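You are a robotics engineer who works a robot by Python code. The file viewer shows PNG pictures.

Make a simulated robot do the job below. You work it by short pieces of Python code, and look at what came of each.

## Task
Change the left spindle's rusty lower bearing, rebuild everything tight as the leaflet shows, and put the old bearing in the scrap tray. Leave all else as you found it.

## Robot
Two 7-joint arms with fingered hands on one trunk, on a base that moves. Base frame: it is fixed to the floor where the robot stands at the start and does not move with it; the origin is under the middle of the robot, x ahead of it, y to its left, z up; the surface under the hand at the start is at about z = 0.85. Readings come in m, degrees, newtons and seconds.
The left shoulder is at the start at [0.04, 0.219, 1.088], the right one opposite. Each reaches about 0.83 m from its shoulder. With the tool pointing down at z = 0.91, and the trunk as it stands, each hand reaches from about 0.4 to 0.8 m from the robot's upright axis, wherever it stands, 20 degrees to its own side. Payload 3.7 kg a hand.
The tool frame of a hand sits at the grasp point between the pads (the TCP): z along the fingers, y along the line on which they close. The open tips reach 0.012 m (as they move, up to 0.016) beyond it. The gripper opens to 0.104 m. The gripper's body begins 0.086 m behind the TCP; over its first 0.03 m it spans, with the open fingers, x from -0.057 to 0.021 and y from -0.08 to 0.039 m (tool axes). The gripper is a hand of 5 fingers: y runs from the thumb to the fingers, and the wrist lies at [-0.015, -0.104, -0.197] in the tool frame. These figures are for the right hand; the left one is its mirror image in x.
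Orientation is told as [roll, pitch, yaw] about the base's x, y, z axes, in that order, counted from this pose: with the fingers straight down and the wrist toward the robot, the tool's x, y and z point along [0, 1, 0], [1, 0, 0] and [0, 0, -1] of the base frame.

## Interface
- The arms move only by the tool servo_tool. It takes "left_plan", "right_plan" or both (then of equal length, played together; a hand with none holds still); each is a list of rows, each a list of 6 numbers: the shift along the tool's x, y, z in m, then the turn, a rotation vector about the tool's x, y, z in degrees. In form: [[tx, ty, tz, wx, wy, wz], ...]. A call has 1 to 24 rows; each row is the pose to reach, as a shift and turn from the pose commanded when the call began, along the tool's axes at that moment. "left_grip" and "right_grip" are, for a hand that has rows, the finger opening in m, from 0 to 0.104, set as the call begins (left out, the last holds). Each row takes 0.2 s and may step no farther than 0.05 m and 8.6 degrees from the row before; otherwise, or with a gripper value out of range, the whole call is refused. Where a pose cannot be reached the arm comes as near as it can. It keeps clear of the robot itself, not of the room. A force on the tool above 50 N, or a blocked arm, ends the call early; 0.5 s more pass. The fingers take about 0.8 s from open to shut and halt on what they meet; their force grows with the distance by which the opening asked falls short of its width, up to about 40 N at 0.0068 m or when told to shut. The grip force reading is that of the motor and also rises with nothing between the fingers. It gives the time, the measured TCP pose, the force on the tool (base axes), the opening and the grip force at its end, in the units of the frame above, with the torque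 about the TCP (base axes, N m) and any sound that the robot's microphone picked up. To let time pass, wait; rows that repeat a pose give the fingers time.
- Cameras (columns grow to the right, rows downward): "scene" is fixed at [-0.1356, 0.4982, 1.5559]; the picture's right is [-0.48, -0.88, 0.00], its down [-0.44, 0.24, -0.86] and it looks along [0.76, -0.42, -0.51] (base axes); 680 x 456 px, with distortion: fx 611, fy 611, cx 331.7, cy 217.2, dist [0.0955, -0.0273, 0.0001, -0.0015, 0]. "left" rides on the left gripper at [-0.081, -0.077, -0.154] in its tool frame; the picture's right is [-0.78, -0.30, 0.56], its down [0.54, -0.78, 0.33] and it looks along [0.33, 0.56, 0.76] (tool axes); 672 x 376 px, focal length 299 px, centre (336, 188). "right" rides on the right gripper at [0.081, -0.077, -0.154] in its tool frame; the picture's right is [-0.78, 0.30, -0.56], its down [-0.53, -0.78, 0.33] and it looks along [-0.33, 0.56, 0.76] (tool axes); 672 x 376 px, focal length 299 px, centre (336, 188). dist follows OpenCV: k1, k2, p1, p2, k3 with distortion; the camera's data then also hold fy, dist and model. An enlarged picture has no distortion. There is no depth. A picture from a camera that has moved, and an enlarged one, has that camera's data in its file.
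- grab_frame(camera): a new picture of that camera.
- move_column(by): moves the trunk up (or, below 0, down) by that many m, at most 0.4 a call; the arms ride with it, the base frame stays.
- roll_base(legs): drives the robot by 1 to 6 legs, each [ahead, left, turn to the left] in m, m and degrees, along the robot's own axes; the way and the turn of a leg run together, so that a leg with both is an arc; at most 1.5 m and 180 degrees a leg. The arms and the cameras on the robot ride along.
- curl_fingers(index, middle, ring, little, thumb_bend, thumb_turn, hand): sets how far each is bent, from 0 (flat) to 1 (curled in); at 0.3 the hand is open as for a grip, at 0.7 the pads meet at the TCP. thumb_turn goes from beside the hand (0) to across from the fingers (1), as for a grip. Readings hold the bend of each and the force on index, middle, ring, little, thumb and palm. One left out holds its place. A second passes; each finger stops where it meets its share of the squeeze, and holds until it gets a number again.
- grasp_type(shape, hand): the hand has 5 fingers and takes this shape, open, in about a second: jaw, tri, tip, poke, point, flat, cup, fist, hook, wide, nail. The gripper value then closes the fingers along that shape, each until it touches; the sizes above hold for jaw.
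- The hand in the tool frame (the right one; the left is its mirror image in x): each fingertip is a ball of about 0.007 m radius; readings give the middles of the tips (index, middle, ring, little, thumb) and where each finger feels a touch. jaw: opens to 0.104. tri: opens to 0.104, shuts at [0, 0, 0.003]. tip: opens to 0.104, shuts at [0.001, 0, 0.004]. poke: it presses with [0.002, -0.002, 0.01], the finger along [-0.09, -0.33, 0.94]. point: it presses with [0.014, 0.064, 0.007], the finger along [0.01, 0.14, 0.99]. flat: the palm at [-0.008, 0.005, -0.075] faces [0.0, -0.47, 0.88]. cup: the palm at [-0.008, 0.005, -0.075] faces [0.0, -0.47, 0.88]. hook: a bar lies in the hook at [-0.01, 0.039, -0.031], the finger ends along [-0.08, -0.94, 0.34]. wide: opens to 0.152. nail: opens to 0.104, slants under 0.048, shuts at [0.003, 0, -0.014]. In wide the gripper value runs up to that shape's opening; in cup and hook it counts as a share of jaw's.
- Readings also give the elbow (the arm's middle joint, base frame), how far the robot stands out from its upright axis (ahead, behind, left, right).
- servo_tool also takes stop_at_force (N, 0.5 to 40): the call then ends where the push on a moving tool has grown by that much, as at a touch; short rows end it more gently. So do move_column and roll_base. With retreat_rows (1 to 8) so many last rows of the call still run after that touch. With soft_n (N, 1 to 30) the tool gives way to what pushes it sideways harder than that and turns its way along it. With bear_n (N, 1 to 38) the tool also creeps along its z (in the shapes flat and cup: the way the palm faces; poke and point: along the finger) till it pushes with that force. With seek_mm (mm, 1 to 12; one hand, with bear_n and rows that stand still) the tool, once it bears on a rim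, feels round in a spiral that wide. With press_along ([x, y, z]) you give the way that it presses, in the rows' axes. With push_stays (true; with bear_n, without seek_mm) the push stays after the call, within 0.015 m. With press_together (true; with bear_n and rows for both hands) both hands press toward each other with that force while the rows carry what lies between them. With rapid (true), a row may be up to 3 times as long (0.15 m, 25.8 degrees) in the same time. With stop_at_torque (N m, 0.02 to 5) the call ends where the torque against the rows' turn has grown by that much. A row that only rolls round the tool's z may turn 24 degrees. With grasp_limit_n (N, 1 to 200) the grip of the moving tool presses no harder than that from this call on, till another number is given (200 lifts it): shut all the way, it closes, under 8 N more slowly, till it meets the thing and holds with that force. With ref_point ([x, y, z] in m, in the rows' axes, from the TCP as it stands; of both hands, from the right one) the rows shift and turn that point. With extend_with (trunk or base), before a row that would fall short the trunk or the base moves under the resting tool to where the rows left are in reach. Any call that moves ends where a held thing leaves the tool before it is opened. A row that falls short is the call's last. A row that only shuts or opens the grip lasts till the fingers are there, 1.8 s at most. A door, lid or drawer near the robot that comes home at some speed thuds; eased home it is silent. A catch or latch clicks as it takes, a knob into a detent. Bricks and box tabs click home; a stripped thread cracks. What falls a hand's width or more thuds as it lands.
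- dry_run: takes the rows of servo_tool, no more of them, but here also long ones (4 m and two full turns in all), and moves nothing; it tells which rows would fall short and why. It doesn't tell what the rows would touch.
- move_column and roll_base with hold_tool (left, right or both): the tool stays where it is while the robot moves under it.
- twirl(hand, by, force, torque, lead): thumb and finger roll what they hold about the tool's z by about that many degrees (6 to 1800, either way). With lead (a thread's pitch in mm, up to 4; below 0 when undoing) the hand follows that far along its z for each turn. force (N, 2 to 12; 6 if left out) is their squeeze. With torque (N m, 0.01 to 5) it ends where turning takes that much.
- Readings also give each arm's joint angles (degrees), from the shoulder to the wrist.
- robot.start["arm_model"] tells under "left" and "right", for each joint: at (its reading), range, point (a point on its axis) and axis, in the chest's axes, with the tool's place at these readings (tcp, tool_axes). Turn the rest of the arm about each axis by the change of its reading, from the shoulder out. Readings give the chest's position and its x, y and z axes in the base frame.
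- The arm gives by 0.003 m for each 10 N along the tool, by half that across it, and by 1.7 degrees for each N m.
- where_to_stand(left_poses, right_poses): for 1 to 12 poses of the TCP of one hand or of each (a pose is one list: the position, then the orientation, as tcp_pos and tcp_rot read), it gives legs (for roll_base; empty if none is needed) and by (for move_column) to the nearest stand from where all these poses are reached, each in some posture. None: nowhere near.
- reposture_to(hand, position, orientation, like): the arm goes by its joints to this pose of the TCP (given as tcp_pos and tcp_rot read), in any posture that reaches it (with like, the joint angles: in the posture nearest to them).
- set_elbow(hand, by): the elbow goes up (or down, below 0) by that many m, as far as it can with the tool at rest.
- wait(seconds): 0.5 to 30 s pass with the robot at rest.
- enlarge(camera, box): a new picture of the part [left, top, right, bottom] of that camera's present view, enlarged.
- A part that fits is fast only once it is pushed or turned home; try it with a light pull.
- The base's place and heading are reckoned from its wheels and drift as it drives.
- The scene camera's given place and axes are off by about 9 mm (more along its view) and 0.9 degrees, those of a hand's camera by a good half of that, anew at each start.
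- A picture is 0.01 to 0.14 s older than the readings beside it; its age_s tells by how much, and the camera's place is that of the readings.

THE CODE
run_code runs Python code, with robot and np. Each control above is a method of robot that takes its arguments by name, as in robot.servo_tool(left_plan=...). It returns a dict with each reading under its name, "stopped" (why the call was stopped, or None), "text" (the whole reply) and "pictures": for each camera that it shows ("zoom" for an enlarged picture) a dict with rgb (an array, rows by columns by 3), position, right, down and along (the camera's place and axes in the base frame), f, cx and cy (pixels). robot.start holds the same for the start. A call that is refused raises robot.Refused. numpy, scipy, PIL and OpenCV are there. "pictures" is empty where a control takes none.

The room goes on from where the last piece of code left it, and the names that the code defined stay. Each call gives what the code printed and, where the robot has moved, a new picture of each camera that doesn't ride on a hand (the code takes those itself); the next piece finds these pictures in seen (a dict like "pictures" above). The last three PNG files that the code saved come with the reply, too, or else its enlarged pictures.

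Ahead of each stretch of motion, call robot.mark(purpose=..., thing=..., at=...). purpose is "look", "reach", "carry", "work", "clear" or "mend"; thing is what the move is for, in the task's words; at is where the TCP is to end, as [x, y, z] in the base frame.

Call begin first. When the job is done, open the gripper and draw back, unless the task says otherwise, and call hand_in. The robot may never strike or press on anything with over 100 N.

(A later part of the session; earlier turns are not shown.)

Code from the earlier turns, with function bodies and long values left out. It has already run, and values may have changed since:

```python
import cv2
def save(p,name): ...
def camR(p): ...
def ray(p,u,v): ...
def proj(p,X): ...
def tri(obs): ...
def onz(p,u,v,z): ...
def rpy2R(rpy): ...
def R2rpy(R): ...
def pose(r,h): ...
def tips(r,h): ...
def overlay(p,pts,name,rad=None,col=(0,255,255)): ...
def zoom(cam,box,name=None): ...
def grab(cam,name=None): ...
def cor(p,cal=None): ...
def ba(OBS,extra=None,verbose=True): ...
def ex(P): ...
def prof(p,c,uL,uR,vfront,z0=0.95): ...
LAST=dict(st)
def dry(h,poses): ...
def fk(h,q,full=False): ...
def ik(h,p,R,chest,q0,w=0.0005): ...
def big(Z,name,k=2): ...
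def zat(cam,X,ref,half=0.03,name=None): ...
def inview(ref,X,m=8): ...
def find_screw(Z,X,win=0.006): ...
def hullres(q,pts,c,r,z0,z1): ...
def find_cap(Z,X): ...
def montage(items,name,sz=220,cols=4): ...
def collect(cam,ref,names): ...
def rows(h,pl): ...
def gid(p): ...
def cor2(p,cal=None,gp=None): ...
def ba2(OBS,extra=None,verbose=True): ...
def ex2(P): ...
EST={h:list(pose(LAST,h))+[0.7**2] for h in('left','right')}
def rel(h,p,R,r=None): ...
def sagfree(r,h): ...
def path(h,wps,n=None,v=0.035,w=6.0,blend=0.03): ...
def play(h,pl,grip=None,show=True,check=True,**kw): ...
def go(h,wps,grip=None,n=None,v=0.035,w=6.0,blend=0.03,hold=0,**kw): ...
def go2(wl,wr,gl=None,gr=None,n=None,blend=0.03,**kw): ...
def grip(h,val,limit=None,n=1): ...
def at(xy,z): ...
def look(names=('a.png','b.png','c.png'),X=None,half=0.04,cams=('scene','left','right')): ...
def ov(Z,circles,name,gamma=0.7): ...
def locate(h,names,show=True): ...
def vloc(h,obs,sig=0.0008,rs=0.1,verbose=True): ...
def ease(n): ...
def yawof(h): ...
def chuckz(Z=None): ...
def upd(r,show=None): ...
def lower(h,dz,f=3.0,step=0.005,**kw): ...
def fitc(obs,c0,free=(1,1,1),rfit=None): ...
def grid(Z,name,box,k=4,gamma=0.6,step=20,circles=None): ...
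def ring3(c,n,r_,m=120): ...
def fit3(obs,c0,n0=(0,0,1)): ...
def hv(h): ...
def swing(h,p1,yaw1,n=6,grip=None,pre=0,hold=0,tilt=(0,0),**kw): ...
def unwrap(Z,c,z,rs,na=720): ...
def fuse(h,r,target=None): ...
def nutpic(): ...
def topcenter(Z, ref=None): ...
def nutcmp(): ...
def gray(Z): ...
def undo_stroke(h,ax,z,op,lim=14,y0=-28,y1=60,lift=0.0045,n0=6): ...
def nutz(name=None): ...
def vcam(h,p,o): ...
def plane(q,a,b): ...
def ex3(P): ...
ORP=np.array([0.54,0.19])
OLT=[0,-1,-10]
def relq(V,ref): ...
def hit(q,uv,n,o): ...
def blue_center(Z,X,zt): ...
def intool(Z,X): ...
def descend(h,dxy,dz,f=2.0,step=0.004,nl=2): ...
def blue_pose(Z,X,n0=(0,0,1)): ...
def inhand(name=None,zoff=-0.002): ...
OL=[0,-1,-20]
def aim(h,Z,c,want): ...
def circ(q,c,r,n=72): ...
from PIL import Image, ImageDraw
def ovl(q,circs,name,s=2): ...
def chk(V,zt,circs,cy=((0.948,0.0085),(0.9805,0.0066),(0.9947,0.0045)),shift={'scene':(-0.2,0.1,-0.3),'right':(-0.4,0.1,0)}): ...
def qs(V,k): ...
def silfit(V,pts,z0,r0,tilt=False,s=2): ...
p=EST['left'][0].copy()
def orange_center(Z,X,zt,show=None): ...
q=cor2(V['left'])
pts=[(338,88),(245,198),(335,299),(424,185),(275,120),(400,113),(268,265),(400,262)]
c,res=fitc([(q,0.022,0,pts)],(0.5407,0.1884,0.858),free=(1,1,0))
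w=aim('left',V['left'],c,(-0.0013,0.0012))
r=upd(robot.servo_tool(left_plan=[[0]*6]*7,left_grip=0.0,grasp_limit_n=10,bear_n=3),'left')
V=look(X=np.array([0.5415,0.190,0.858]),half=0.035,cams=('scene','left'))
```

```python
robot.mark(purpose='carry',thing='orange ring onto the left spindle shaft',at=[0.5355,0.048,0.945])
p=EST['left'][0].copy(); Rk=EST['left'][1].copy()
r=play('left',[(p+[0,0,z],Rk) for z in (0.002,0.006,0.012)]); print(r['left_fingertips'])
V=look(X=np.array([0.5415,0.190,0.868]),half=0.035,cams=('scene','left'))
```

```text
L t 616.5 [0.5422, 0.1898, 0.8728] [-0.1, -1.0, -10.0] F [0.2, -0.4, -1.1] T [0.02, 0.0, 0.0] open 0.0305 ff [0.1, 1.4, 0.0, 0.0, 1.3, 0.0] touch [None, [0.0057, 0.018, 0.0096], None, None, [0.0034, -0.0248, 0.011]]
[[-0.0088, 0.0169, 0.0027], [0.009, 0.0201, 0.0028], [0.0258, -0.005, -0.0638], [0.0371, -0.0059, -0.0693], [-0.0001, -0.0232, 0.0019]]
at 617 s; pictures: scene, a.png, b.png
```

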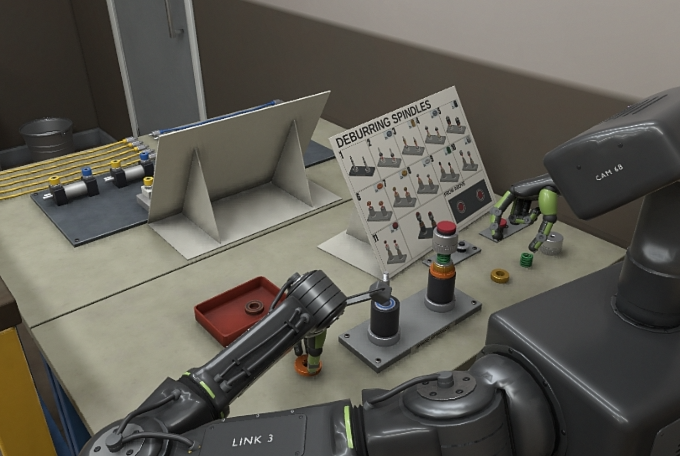

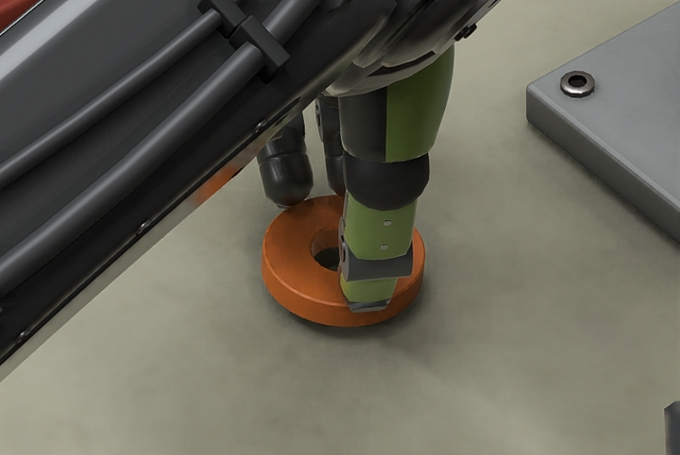

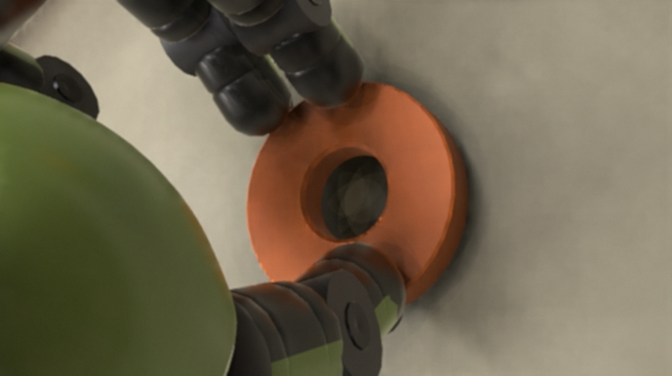

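```python
robot.mark(purpose='mend',thing='orange ring, gripped anew with the nails',at=[0.5415,0.190,0.86])
p=EST['left'][0].copy(); Rk=EST['left'][1].copy()
r=play('left',[(p+[0,0,-0.003],Rk),(p+[0,0,-0.005],Rk)])
r=play('left',[(p+[0,0,-0.005],Rk)]*2+[(p+[0,0,z],Rk) for z in (0.0,0.008,0.012)],grip=0.06)
r=upd(robot.grasp_type(shape='nail',hand='left'),'left'); print(r['left_fingertips'])
r=grip('left',0.05); print(r['left_fingertips'])
V=look(X=np.array([0.5415,0.190,0.875]),half=0.05,cams=('scene','left','right'))
```

```text
L t 617.4 [0.5416, 0.1912, 0.868] [-0.2, -1.1, -10.0] F [-0.8, -0.2, 2.7] T [-0.01, 0.02, 0.0] open 0.0272 ff [0.7, 0.1, 0.0, 0.0, 1.5, 0.0] touch [[-0.0102, 0.0175, 0.0116], None, None, None, [0.0035, -0.0212, 0.0109]]
L t 619.4 [0.5416, 0.191, 0.8842] [-0.1, -0.9, -9.9] F [0.3, -0.4, -0.5] T [0.02, -0.02, 0.01] open 0.0605 ff [0.0, 0.0, 0.1, 0.0, 0.1, 0.0] touch None
L t 620.3 [0.5416, 0.191, 0.8843] [-0.1, -0.9, -9.9] F [-0.8, -0.1, -0.2] T [-0.01, -0.02, 0.02] open 0.0963 ff [0.0, 0.1, 0.1, 0.0, 0.0, 0.0] touch None
[[-0.0016, 0.0581, 0.0011], [0.0091, -0.0035, -0.0453], [0.0255, -0.007, -0.0554], [0.0364, -0.0077, -0.0619], [-0.0009, -0.0587, 0.0016]]
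L t 622.2 [0.5416, 0.191, 0.8843] [-0.1, -0.9, -9.9] F [0.2, -0.15, 0.15] T [0.03, -0.03, 0.0] open 0.0514 ff [0.0, 0.0, 0.1, 0.0, 0.1, 0.1] touch None
  tips [-0.0013, 0.0299, -0.0137] [-0.0005, -0.0328, -0.0104]
[[-0.0013, 0.0299, -0.0137], [0.0078, -0.0038, -0.0483], [0.0248, -0.0069, -0.0556], [0.0364, -0.0077, -0.0619], [-0.0005, -0.0328, -0.0104]]
at 622 s; pictures: scene, a.png, b.png, c.png
```

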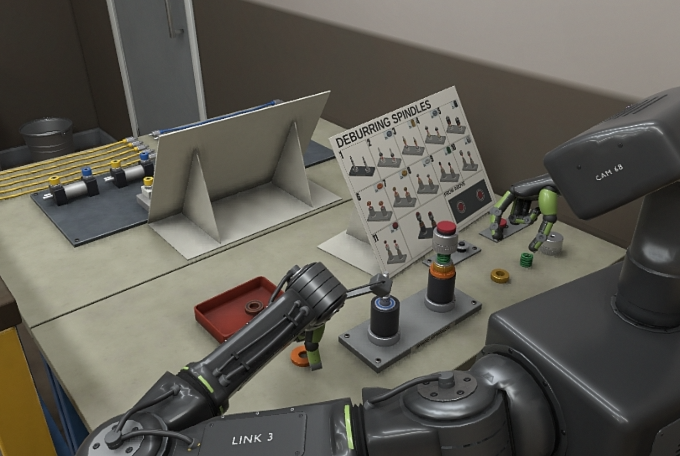

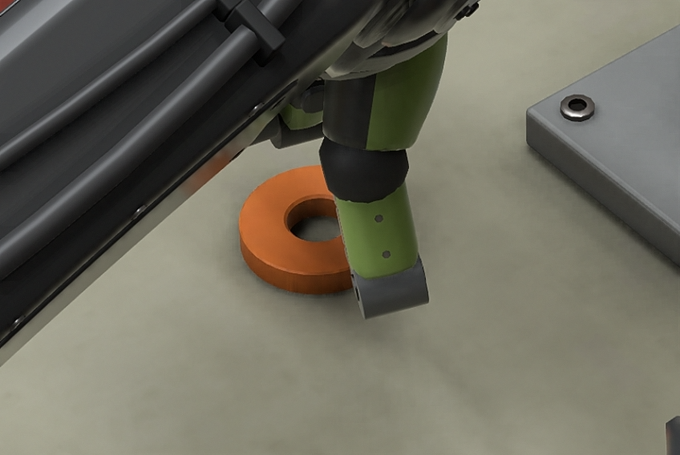

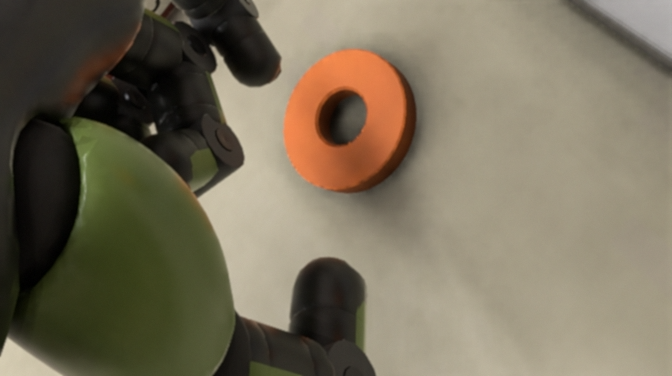

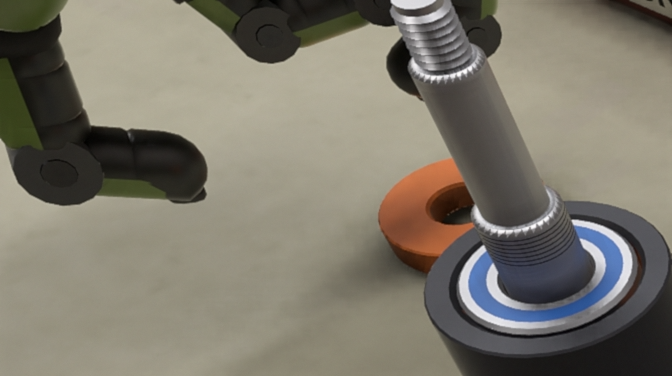

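```python
q=cor2(V['left'])
pts=[(352,49),(284,125),(338,191),(406,105),(303,74),(392,66),(297,167),(388,162)]
c,res=fitc([(q,0.022,0,pts)],(0.56,0.19,0.858),free=(1,1,0)); print(c,res)
print(intool(V['left'],c))
pm=np.array(LAST['left_tcp_pos']); Rm=rpy2R(LAST['left_tcp_rot'])
X,e=tri([(cor2(V['right']),270,35),(q,228,143)]); print('middle hinge',Rm.T@(X-pm),e)
th=pm+Rm@np.array([-0.0005,-0.0328,-0.0104]); ix=pm+Rm@np.array([-0.0013,0.0299,-0.0137])
ref=grab('right'); Za=zat('right',th,ref,0.03,'a.png'); Zb=zat('right',(th+ix)/2+[0,0,0.015],ref,0.06,'b.png')
qa=cor2(Za); print(proj(qa,th),proj(qa,th+[0,0,-0.007]),proj(qa,th+Rm@[0,0.007,0]),proj(qa,th+Rm@[0,0.007,0.007]))
Zc=zat('left',(th+ix)/2+[0,0,0.01],grab('left'),0.04,'c.png')
```

```text
[0.5681 0.1841 0.858 ] [-0.2  0.   0.5 -0.2  0.5 -0.1 -0.7  0.1]
[-0.0028  0.0259  0.0272]
middle hinge [ 0.0003  0.0049 -0.0328] [0.0006, 0.0006]
[[334.6925 187.1978]] [[352.3732 213.0143]] [[367.4129 175.1294]] [[385.0375 200.7866]]
at 622 s; pictures: a.png, b.png, c.png
```

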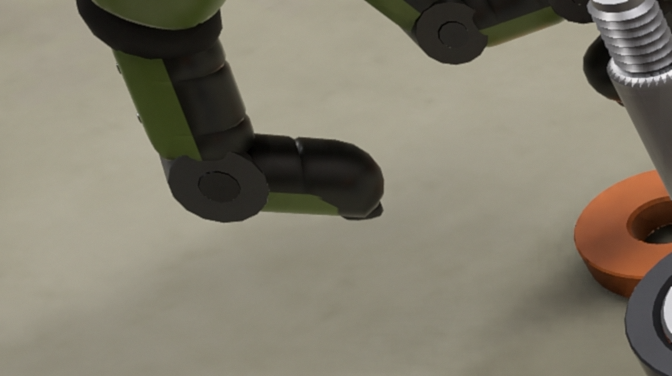

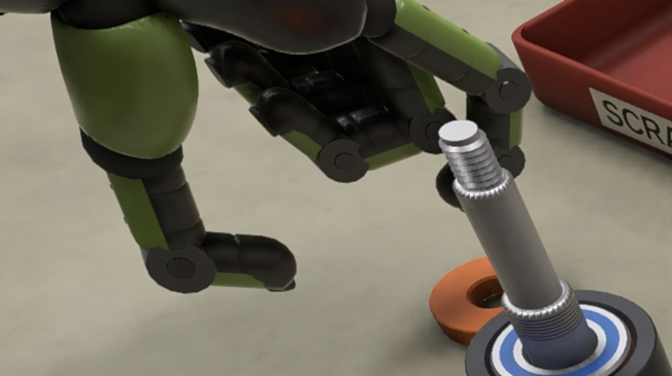

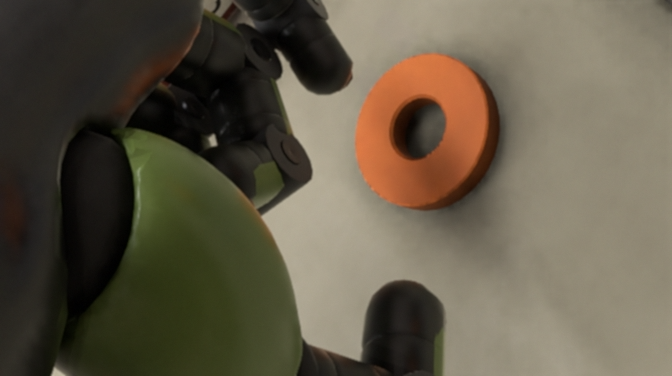

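```python
ct=intool(V['left'],c); pe,Re=EST['left'][:2]
P=pe+Re@(ct+np.array([0.0013,-0.0019,0])); print(P)
ONL=[0,3,-10]; Rn=rpy2R(ONL); t=P-Rn@np.array([-0.0009,-0.0015,-0.0115]); print(t)
r=go('left',[(at(t[:2],0.874),ONL),(at(t[:2],0.860),ONL)],v=0.014,blend=0.006,hold=1,grip=0.05)
print(r['left_fingertips'])
pm=np.array(LAST['left_tcp_pos']); Rm=rpy2R(LAST['left_tcp_rot'])
V=look(X=at(P[:2],0.86),half=0.035,cams=('left','scene','right'))
```

```text
[0.5656 0.1844 0.8582]
[0.5666 0.1852 0.8466]
L t 623.8 [0.568, 0.1853, 0.8595] [0.0, 3.0, -10.0] F [0.4, 1.0, 0.0] T [-0.02, 0.0, 0.03] open 0.0502 ff [0.1, 0.0, 0.0, 0.0, 0.0, 0.1] touch None
[[-0.0003, 0.0324, -0.0119], [0.0095, -0.004, -0.0467], [0.0249, -0.0074, -0.0553], [0.0379, -0.0071, -0.0624], [0.0001, -0.0333, -0.0129]]
at 624 s; pictures: scene, a.png, b.png, c.png
```

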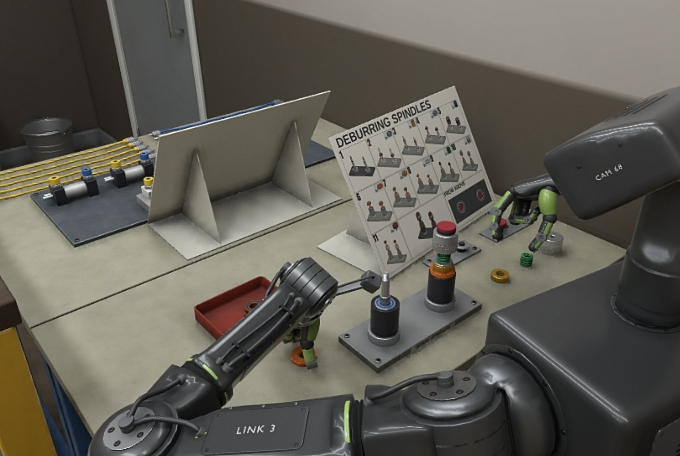

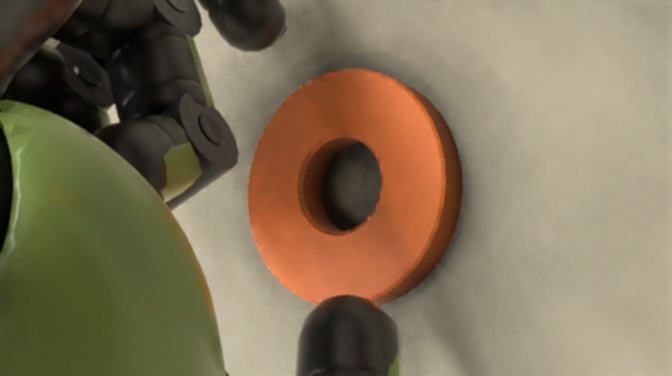

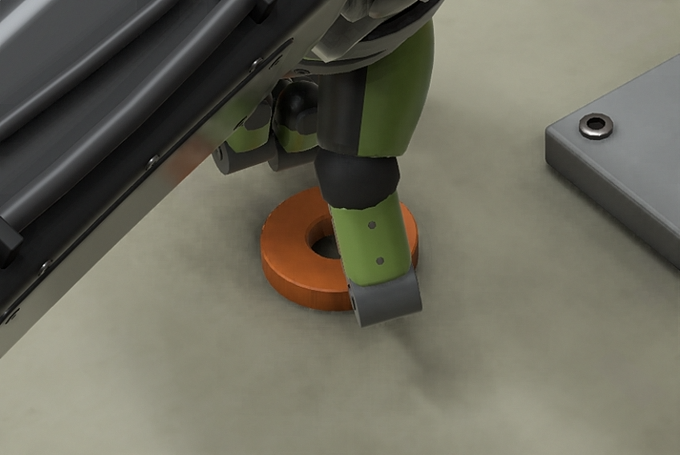

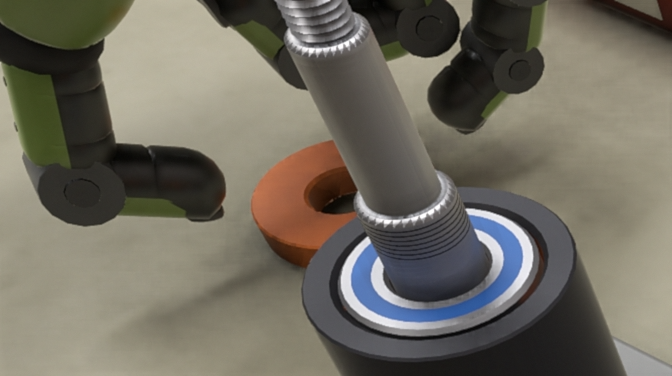

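```python
q=cor2(V['left'])
pts=[(358,69),(248,196),(445,175),(283,104),(425,105),(270,268),(425,255),(310,300)]
c,res=fitc([(q,0.022,0,pts)],(0.566,0.185,0.858),free=(1,1,0)); print(c,res)
ct=intool(V['left'],c); print(ct)
pe,Re=EST['left'][:2]; print(pe)
P2=pe+Re@(ct+np.array([0.0013,-0.0019,0])); print(P2)
ONL=[0,0.3,-10]; Rn=rpy2R(ONL); t=P2-Rn@np.array([-0.0002,-0.0005,-0.012]); print(t)
ft=np.array(LAST['left_fingertips'])
for i in (0,4): print(proj(q,pm+Rm@ft[i]))
```

```text
[0.5666 0.1838 0.858 ] [-0.1  0.  -0.3 -0.2  0.2 -0.1 -0.  -0.1]
[-0.002   0.0004  0.0017]
[0.567  0.1852 0.8599]
[0.5652 0.1848 0.8582]
[0.5657 0.1849 0.8462]
[[247.2542  23.0097]]
[[343.3956 354.6501]]
at 624 s; pictures: none, as the robot has not moved
```

```python
t=np.array([0.5652,0.1848,0.8462])
r=play('left',[(at(t[:2],z),Rn) for z in (0.858,0.8555,0.852,0.8485,0.845,0.842)],stop_at_force=2.0)
print(r['left_fingertips'])
pm=np.array(LAST['left_tcp_pos']); Rm=rpy2R(LAST['left_tcp_rot']); ft=np.array(LAST['left_fingertips']); print([np.round(pm+Rm@ft[i],4) for i in (0,4)])
V=look(X=at(P[:2],0.86),half=0.035,cams=('left','right'))
```

```text
L t 625.7 [0.5669, 0.1852, 0.8454] [0.0, 0.2, -10.0] F [0.1, -0.1, 0.6] T [-0.03, -0.03, 0.0] open 0.0503 ff [0.6, 0.0, 0.0, 0.0, 0.1, 0.0] touch [[-0.0032, 0.0293, -0.0038], None, None, None, None]
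STOPPED: stopped in row 6 (left hand): the force on the tool changed by as much as was asked; the commanded pose now lies on the row's line, as far along as th
[[-0.0003, 0.0324, -0.0119], [0.0095, -0.004, -0.0467], [0.0249, -0.0074, -0.0553], [0.0379, -0.0071, -0.0624], [0.0001, -0.0333, -0.0129]]
[array([0.5988, 0.1793, 0.8572]), array([0.5342, 0.1911, 0.8584])]
at 626 s; pictures: scene, a.png, b.png
```

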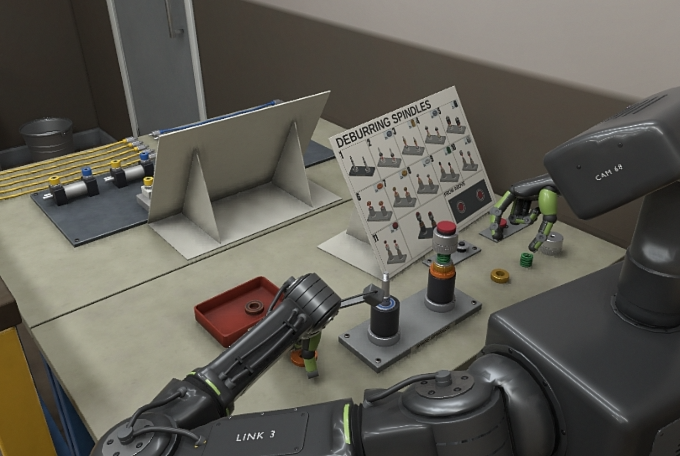

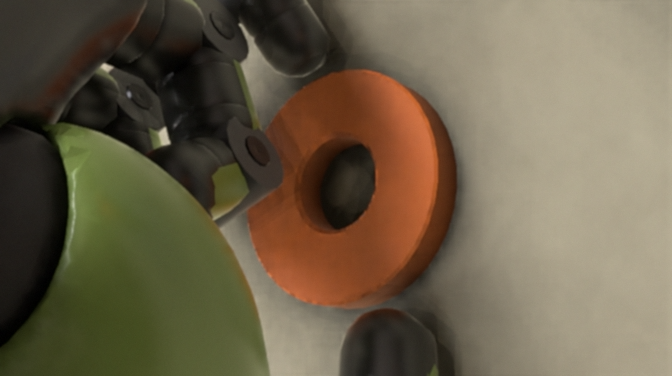

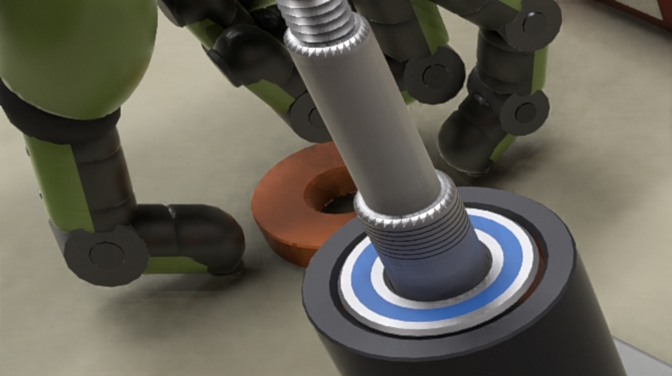

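```python
r=upd(robot.servo_tool(left_plan=[[0]*6]*7,left_grip=0.0,grasp_limit_n=5,bear_n=3),'left'); fuse('left',r); print(r['left_fingertips'])
V=look(X=at(P[:2],0.86),half=0.035,cams=('left','right'))
```

```text
L t 628.4 [0.5645, 0.1844, 0.8459] [0.0, 0.2, -10.0] F [-0.08, -0.03, 2.98] T [0.0, -0.02, 0.04] open 0.0383 ff [5.6, 0.0, 0.1, 0.0, 5.1, 0.1] touch [[-0.0019, 0.0217, -0.0126], None, None, None, [0.0005, -0.0212, -0.0087]]
[[-0.0011, 0.0263, -0.0141], [0.0089, -0.0029, -0.0576], [0.0252, -0.0059, -0.064], [0.0362, -0.0063, -0.0685], [-0.0016, -0.0273, -0.0151]]
at 628 s; pictures: scene, a.png, b.png
```

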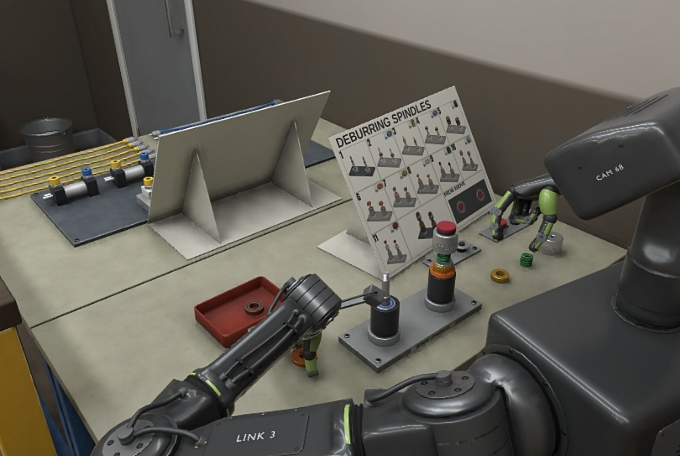

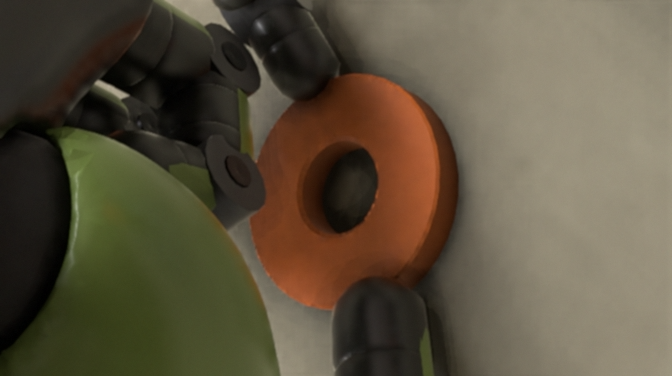

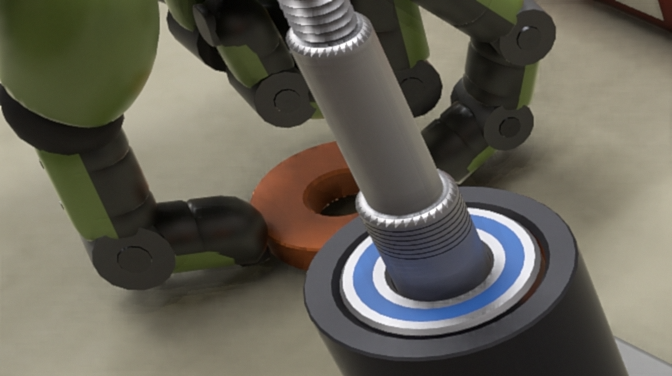

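```python
r=upd(robot.servo_tool(left_plan=[[0]*6]*6,left_grip=0.044,bear_n=6),'left'); fuse('left',r); print(r['left_fingertips'])
r=upd(robot.servo_tool(left_plan=[[0]*6]*6,left_grip=0.0,grasp_limit_n=5,bear_n=6),'left'); fuse('left',r); print(r['left_fingertips'])
V=look(X=at(P[:2],0.86),half=0.035,cams=('left','right'))
```

```text
L t 630.3 [0.565, 0.1857, 0.8435] [0.0, 0.1, -10.0] F [-0.14, 0.37, 4.3] T [0.01, -0.01, 0.01] open 0.0434 ff [3.6, 0.1, 0.0, 0.0, 3.8, 0.0] touch [[-0.0044, 0.0247, -0.0075], None, None, None, [0.0028, -0.0239, -0.0066]]
[[-0.0007, 0.0275, -0.0134], [0.009, -0.0035, -0.0552], [0.0251, -0.0062, -0.0627], [0.0373, -0.0059, -0.0683], [-0.0015, -0.0302, -0.0146]]
L t 631.7 [0.5667, 0.1853, 0.8437] [0.0, 0.1, -9.9] F [0.91, 0.28, 5.58] T [-0.03, -0.04, 0.02] open 0.0405 ff [8.3, 0.0, 0.1, 0.0, 5.7, 0.1] touch [[-0.0032, 0.0219, -0.0108], None, None, None, [0.0002, -0.0229, -0.0117]]
[[-0.0026, 0.0265, -0.0157], [0.0098, -0.0038, -0.0554], [0.0246, -0.0071, -0.0625], [0.0362, -0.0085, -0.0681], [-0.0006, -0.0272, -0.0147]]
at 632 s; pictures: scene, a.png, b.png
```

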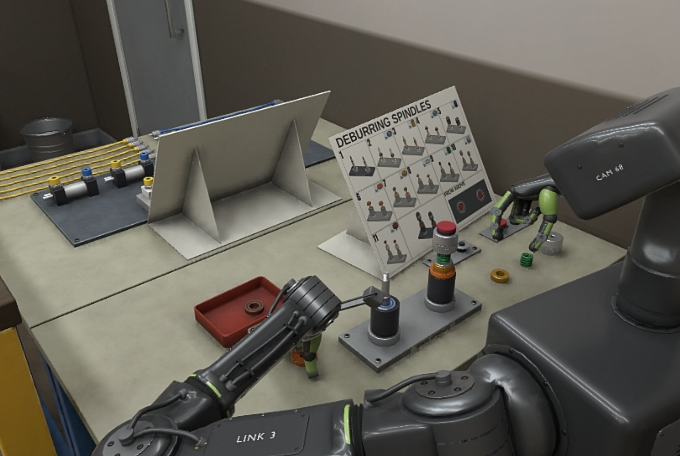

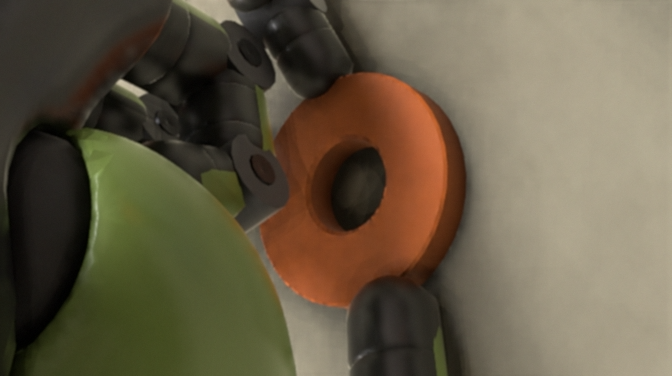

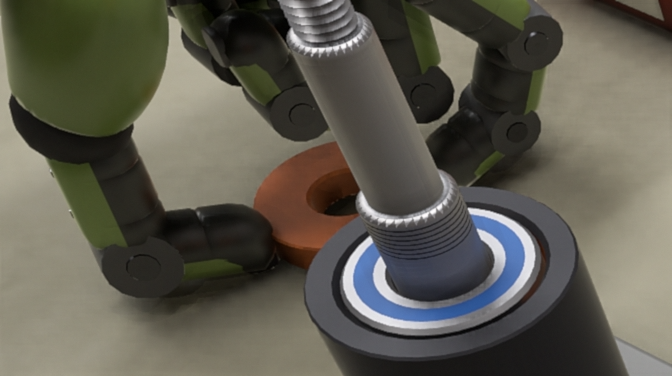

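```python
robot.mark(purpose='carry',thing='orange ring onto the left spindle shaft',at=[0.534,0.048,0.96])
p=EST['left'][0].copy(); Rk=EST['left'][1].copy(); print(p)
r=play('left',[(p+[0,0,z],Rk) for z in (0.003,0.008,0.015,0.015)]); print(r['left_fingertips'])
V=look(X=at(P[:2],0.87),half=0.035,cams=('left','right','scene'))
```

```text
[0.5667 0.1852 0.8421]
L t 632.7 [0.5652, 0.184, 0.8539] [0.1, 0.3, -10.1] F [-0.8, -0.1, 0.4] T [0.01, -0.02, -0.01] open 0.0397 ff [4.0, 0.0, 0.2, 0.0, 4.1, 0.0] touch [[-0.0014, 0.0212, -0.0137], None, None, None, [-0.0001, -0.0205, -0.0138]]
[[-0.0007, 0.0266, -0.0146], [0.0093, -0.0027, -0.0565], [0.0252, -0.0045, -0.0636], [0.0354, -0.006, -0.0689], [-0.0006, -0.0272, -0.0147]]
at 633 s; pictures: scene, a.png, b.png, c.png
```

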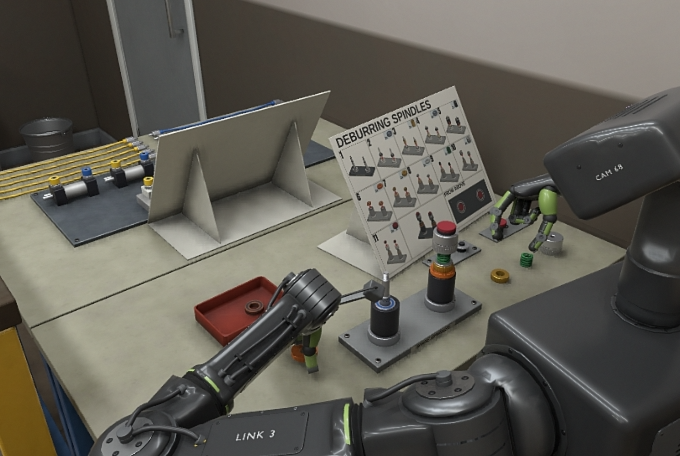

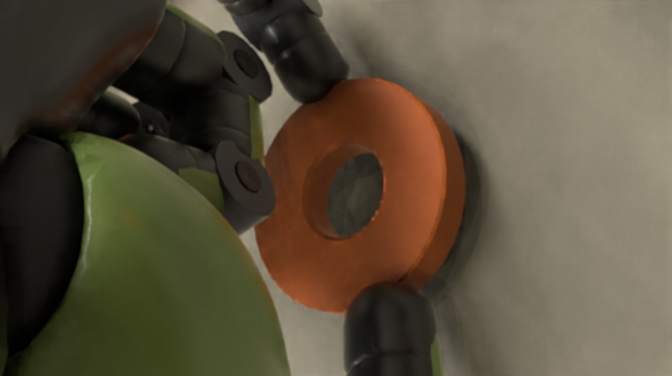

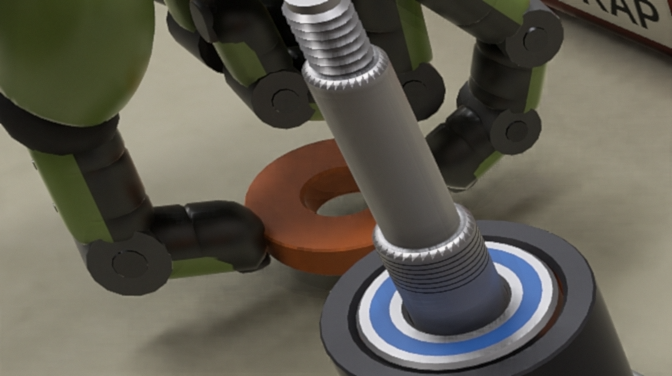

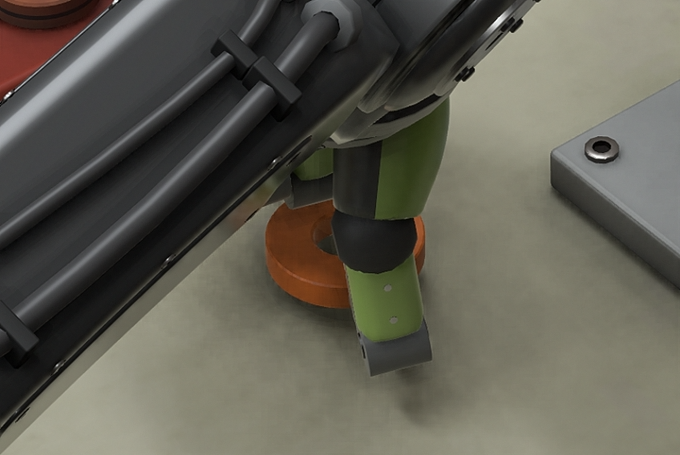

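```python
V0=V
r=upd(robot.wait(seconds=1.5),'left'); print(r['left_fingertips'])
V=look(X=at(P[:2],0.87),half=0.035,cams=('left','right'))
q=cor2(V['left']); pm=np.array(LAST['left_tcp_pos']); Rm=rpy2R(LAST['left_tcp_rot'])
X,e=tri([(cor2(V['right']),284,101),(q,250,178)]); print('middle hinge',Rm.T@(X-pm),e)
d=np.abs(np.asarray(V['left']['rgb']).astype(float)-np.asarray(V0['left']['rgb'])).mean(2); Image.fromarray(np.clip(d*5,0,255).astype(np.uint8)).save('c.png')
```

```text
L t 634.2 [0.5655, 0.1841, 0.8539] [0.1, 0.3, -10.1] F [0.12, -0.11, -0.03] T [-0.04, -0.03, -0.02] open 0.0397 ff [4.0, 0.0, 0.1, 0.0, 4.2, 0.0] touch [[-0.0022, 0.0212, -0.0143], None, None, None, [0.0005, -0.0212, -0.0141]]
[[-0.0007, 0.0266, -0.0146], [0.0093, -0.0027, -0.0565], [0.0252, -0.0045, -0.0636], [0.0354, -0.006, -0.0689], [-0.0006, -0.0272, -0.0147]]
middle hinge [ 0.0023 -0.0018 -0.0395] [0.0007, 0.0007]
at 634 s; pictures: scene, a.png, b.png, c.png
```

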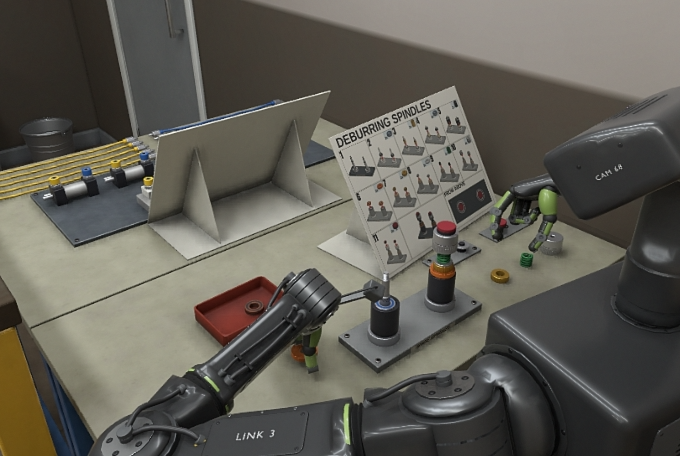

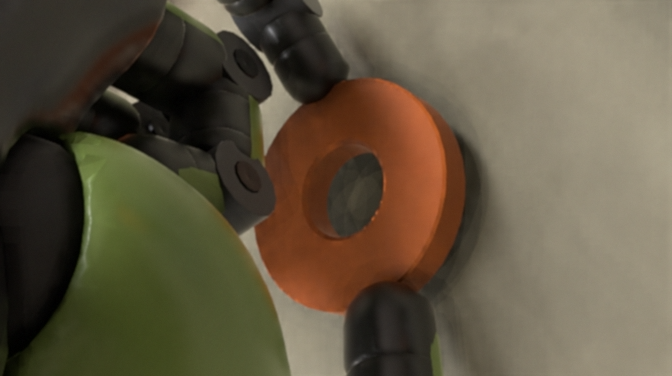

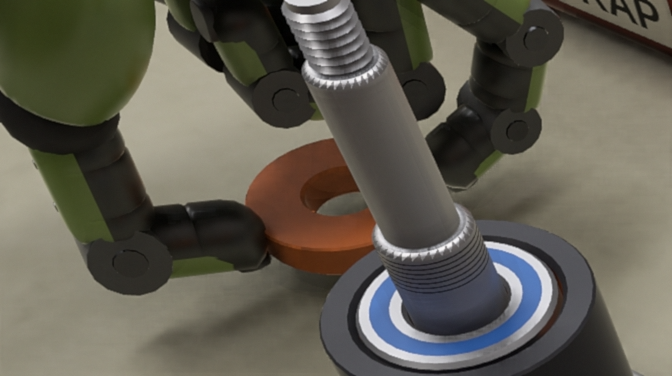

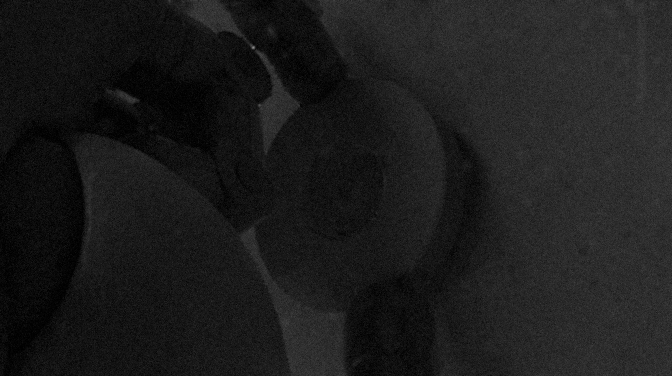

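```python
pts=[(372,78),(255,222),(445,185),(285,118),(428,112),(280,287),(425,257),(325,311)]
c,res=fitc([(q,0.022,0,pts)],(0.566,0.185,pm[2]+0.0142),free=(1,1,0)); print(c,res, intool(V['left'],c))
RC=np.array([-0.0007,-0.0003,-0.0102])
ORL=[-11,0.3,-20]; Rr=rpy2R(ORL)
AXT=np.array([0.5340,0.0478])     # where the left hand's own readings have the axis
def ringtcp(z,xy=AXT,R_=Rr): return at(xy,z)-R_@RC
print(ringtcp(1.01))
r=go('left',[(np.array([0.562,0.18,0.93]),[-2,0.3,-12]),(np.array([0.545,0.12,1.012]),[-8,0.3,-17]),(ringtcp(1.026),ORL),(ringtcp(1.008),ORL)],v=0.025,blend=0.015,hold=1)
V=look(X=np.array([0.5331,0.0477,0.995]),half=0.04,cams=('scene','right','left'))
def circ3(q,c,n,r):
    n=np.array(n)/np.linalg.norm(n); a=np.cross(n,[1,0,0]); a/=np.linalg.norm(a); b=np.cross(n,a)
    return np.array([proj(q,np.array(c)+r*(np.cos(t)*a+np.sin(t)*b))[0] for t in np.linspace(0,2*np.pi,72)])
def chk3(V,circs,cy=((0.948,0.0085),(0.9805,0.0066),(0.9947,0.0045)),s=2):
    for k,nm in zip(V,('a.png','b.png','c.png')):
        q=qs(V,k); im=Image.fromarray(np.asarray(q['rgb']).astype(np.uint8)); im=im.resize((im.width*s,im.height*s),Image.BICUBIC); d=ImageDraw.Draw(im)
        for c,n,r_,col in [(c,n,r_,'red') for c,n,r_ in circs]+[((0.5331,0.0477,z),(0,0,1),r_,'cyan') for z,r_ in cy]:
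            d.line([tuple(x) for x in (circ3(q,c,n,r_)+0.5)*s],fill=col,width=1)
        im.save(nm)
def ringchk(V):
    pm=np.array(LAST['left_tcp_pos']); Rm=rpy2R(LAST['left_tcp_rot']); n=-Rm[:,2]; c=at([0.5331,0.0477],(pm+Rm@RC)[2]); print('ring mid by readings',pm+Rm@RC)
    chk3(V,[(c+0.004*n,n,0.0217),(c-0.004*n,n,0.0217),(c+0.004*n,n,0.0095)])
ringchk(V)
```

```text
[0.5654 0.1841 0.8681] [-0.2  0.  -0.   0.4  0.2  0.1  0.3 -0.1] [-0.0022  0.0016 -0.0151]
[0.5338 0.0465 0.9999]
L t 638.4 [0.5341, 0.0471, 0.9972] [-11.1, 0.2, -20.1] F [0.2, 0.6, 0.9] T [-0.02, 0.0, 0.04] open 0.0396 ff [4.0, 0.1, 0.0, 0.1, 4.0, 0.0] touch [[-0.0022, 0.021, -0.0141], None, None, None, [-0.0001, -0.0206, -0.0141]]
ring mid by readings [0.5343 0.0484 1.0073]
at 638 s; pictures: scene, a.png, b.png, c.png
```

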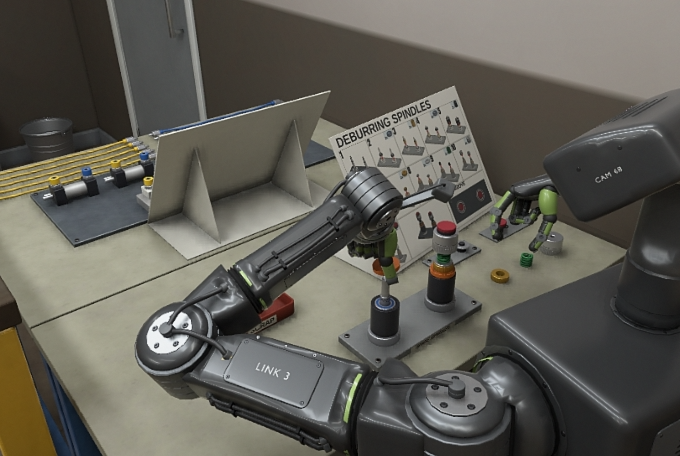

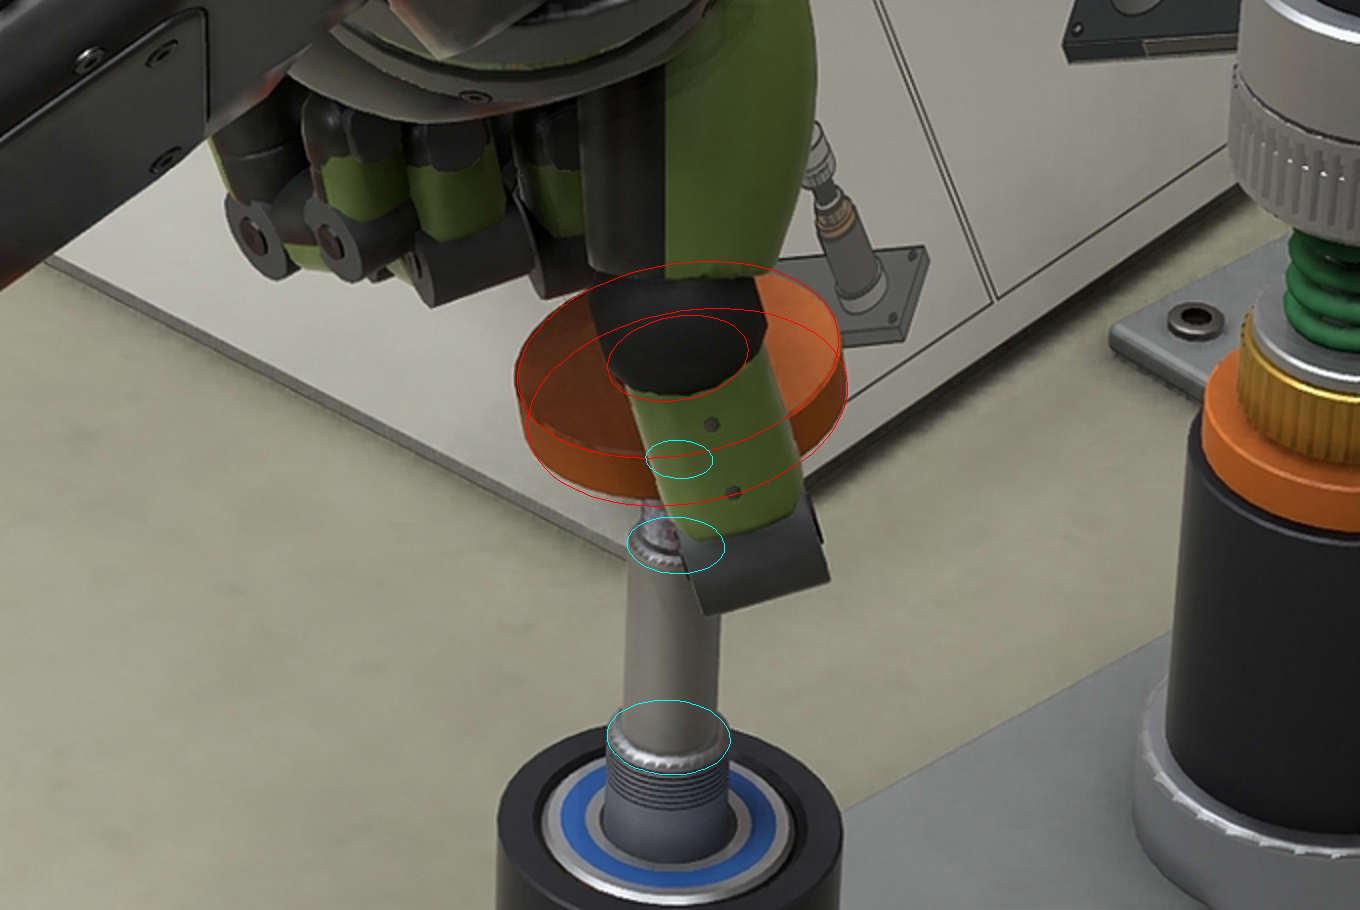

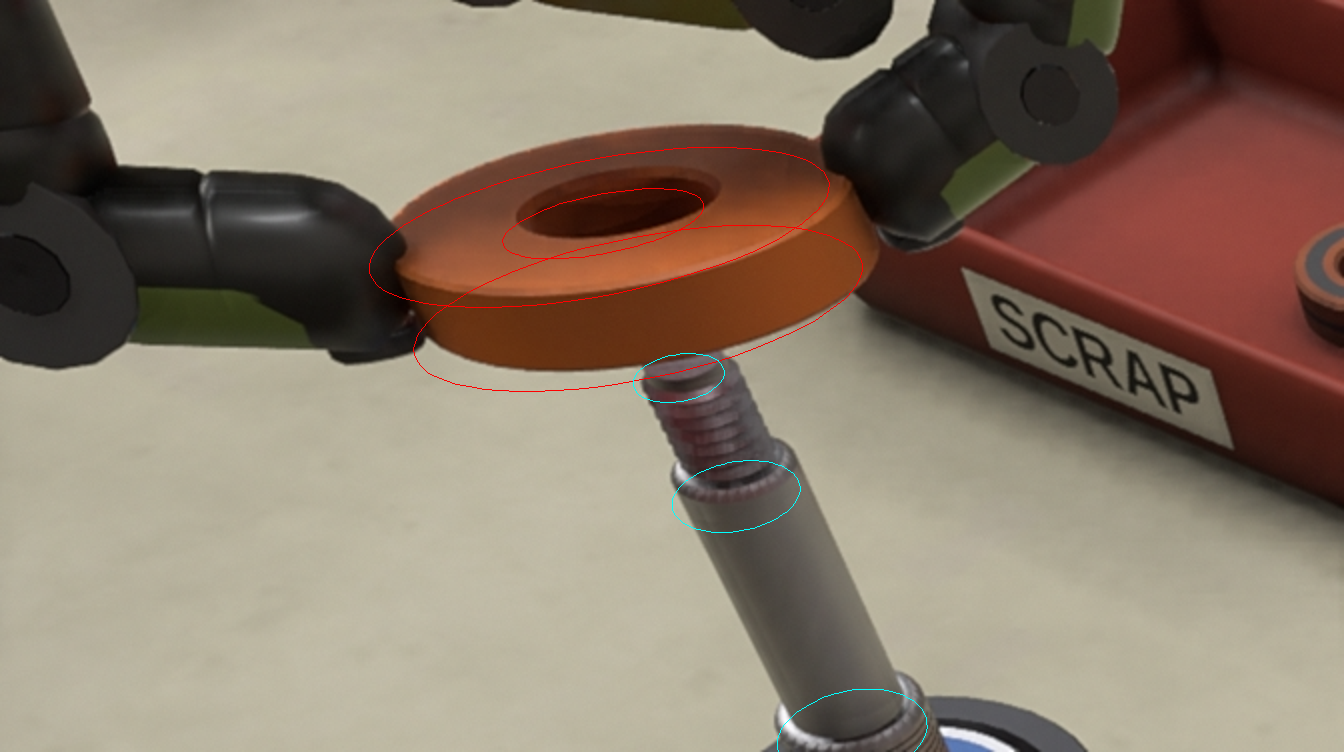

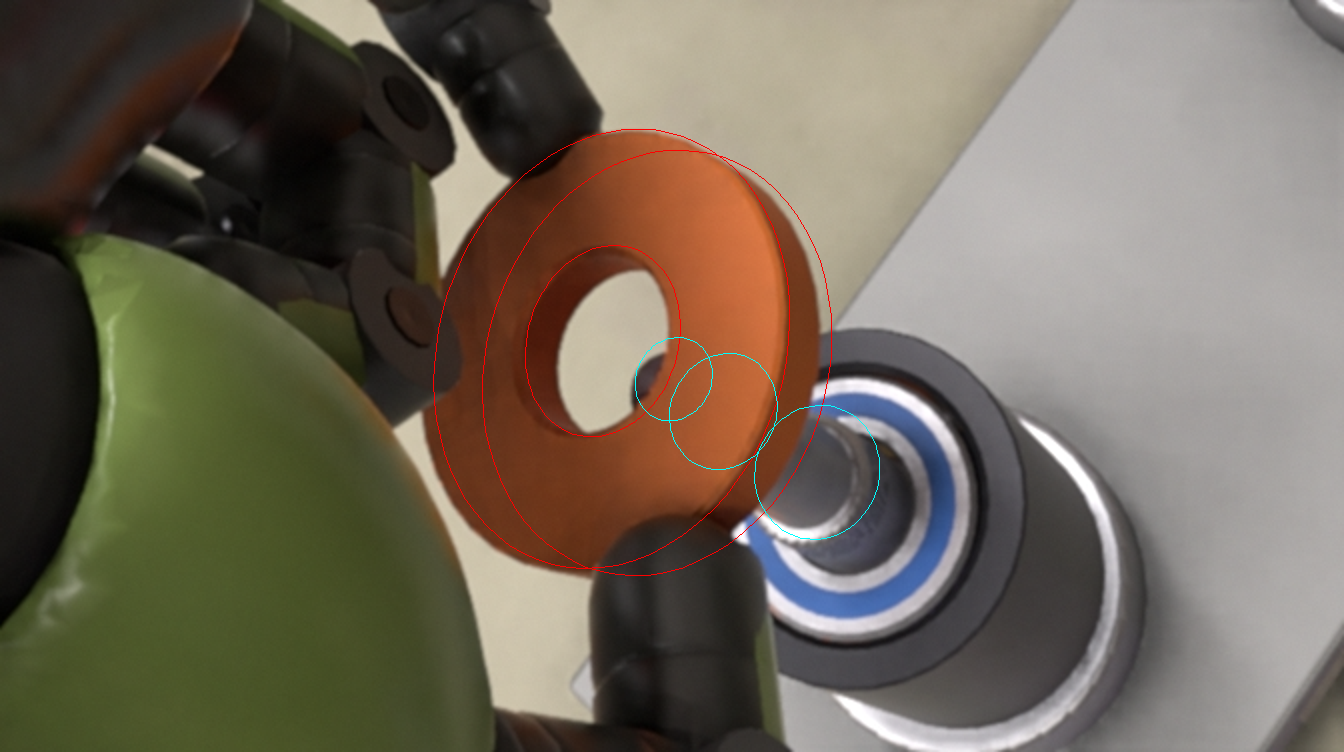

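```python
r=descend('left',np.array([-0.0015,0.0013]),0.047,f=2.0,step=0.004)
V=look(X=np.array([0.5331,0.0477,0.968]),half=0.04,cams=('scene','right','left'))
ringchk(V)
```

```text
L t 641.3 [0.5318, 0.0474, 0.9484] [-11.2, 0.2, -20.1] F [0.0, 0.2, 0.0] T [-0.02, 0.0, 0.0] open 0.0385 ff [3.9, 0.0, 0.0, 0.1, 3.7, 0.0] touch [[-0.002, 0.0202, -0.0146], None, None, None, [0.0001, -0.0213, -0.0138]]
ring mid by readings [0.532  0.0487 0.9585]
at 641 s; pictures: scene, a.png, b.png, c.png
```

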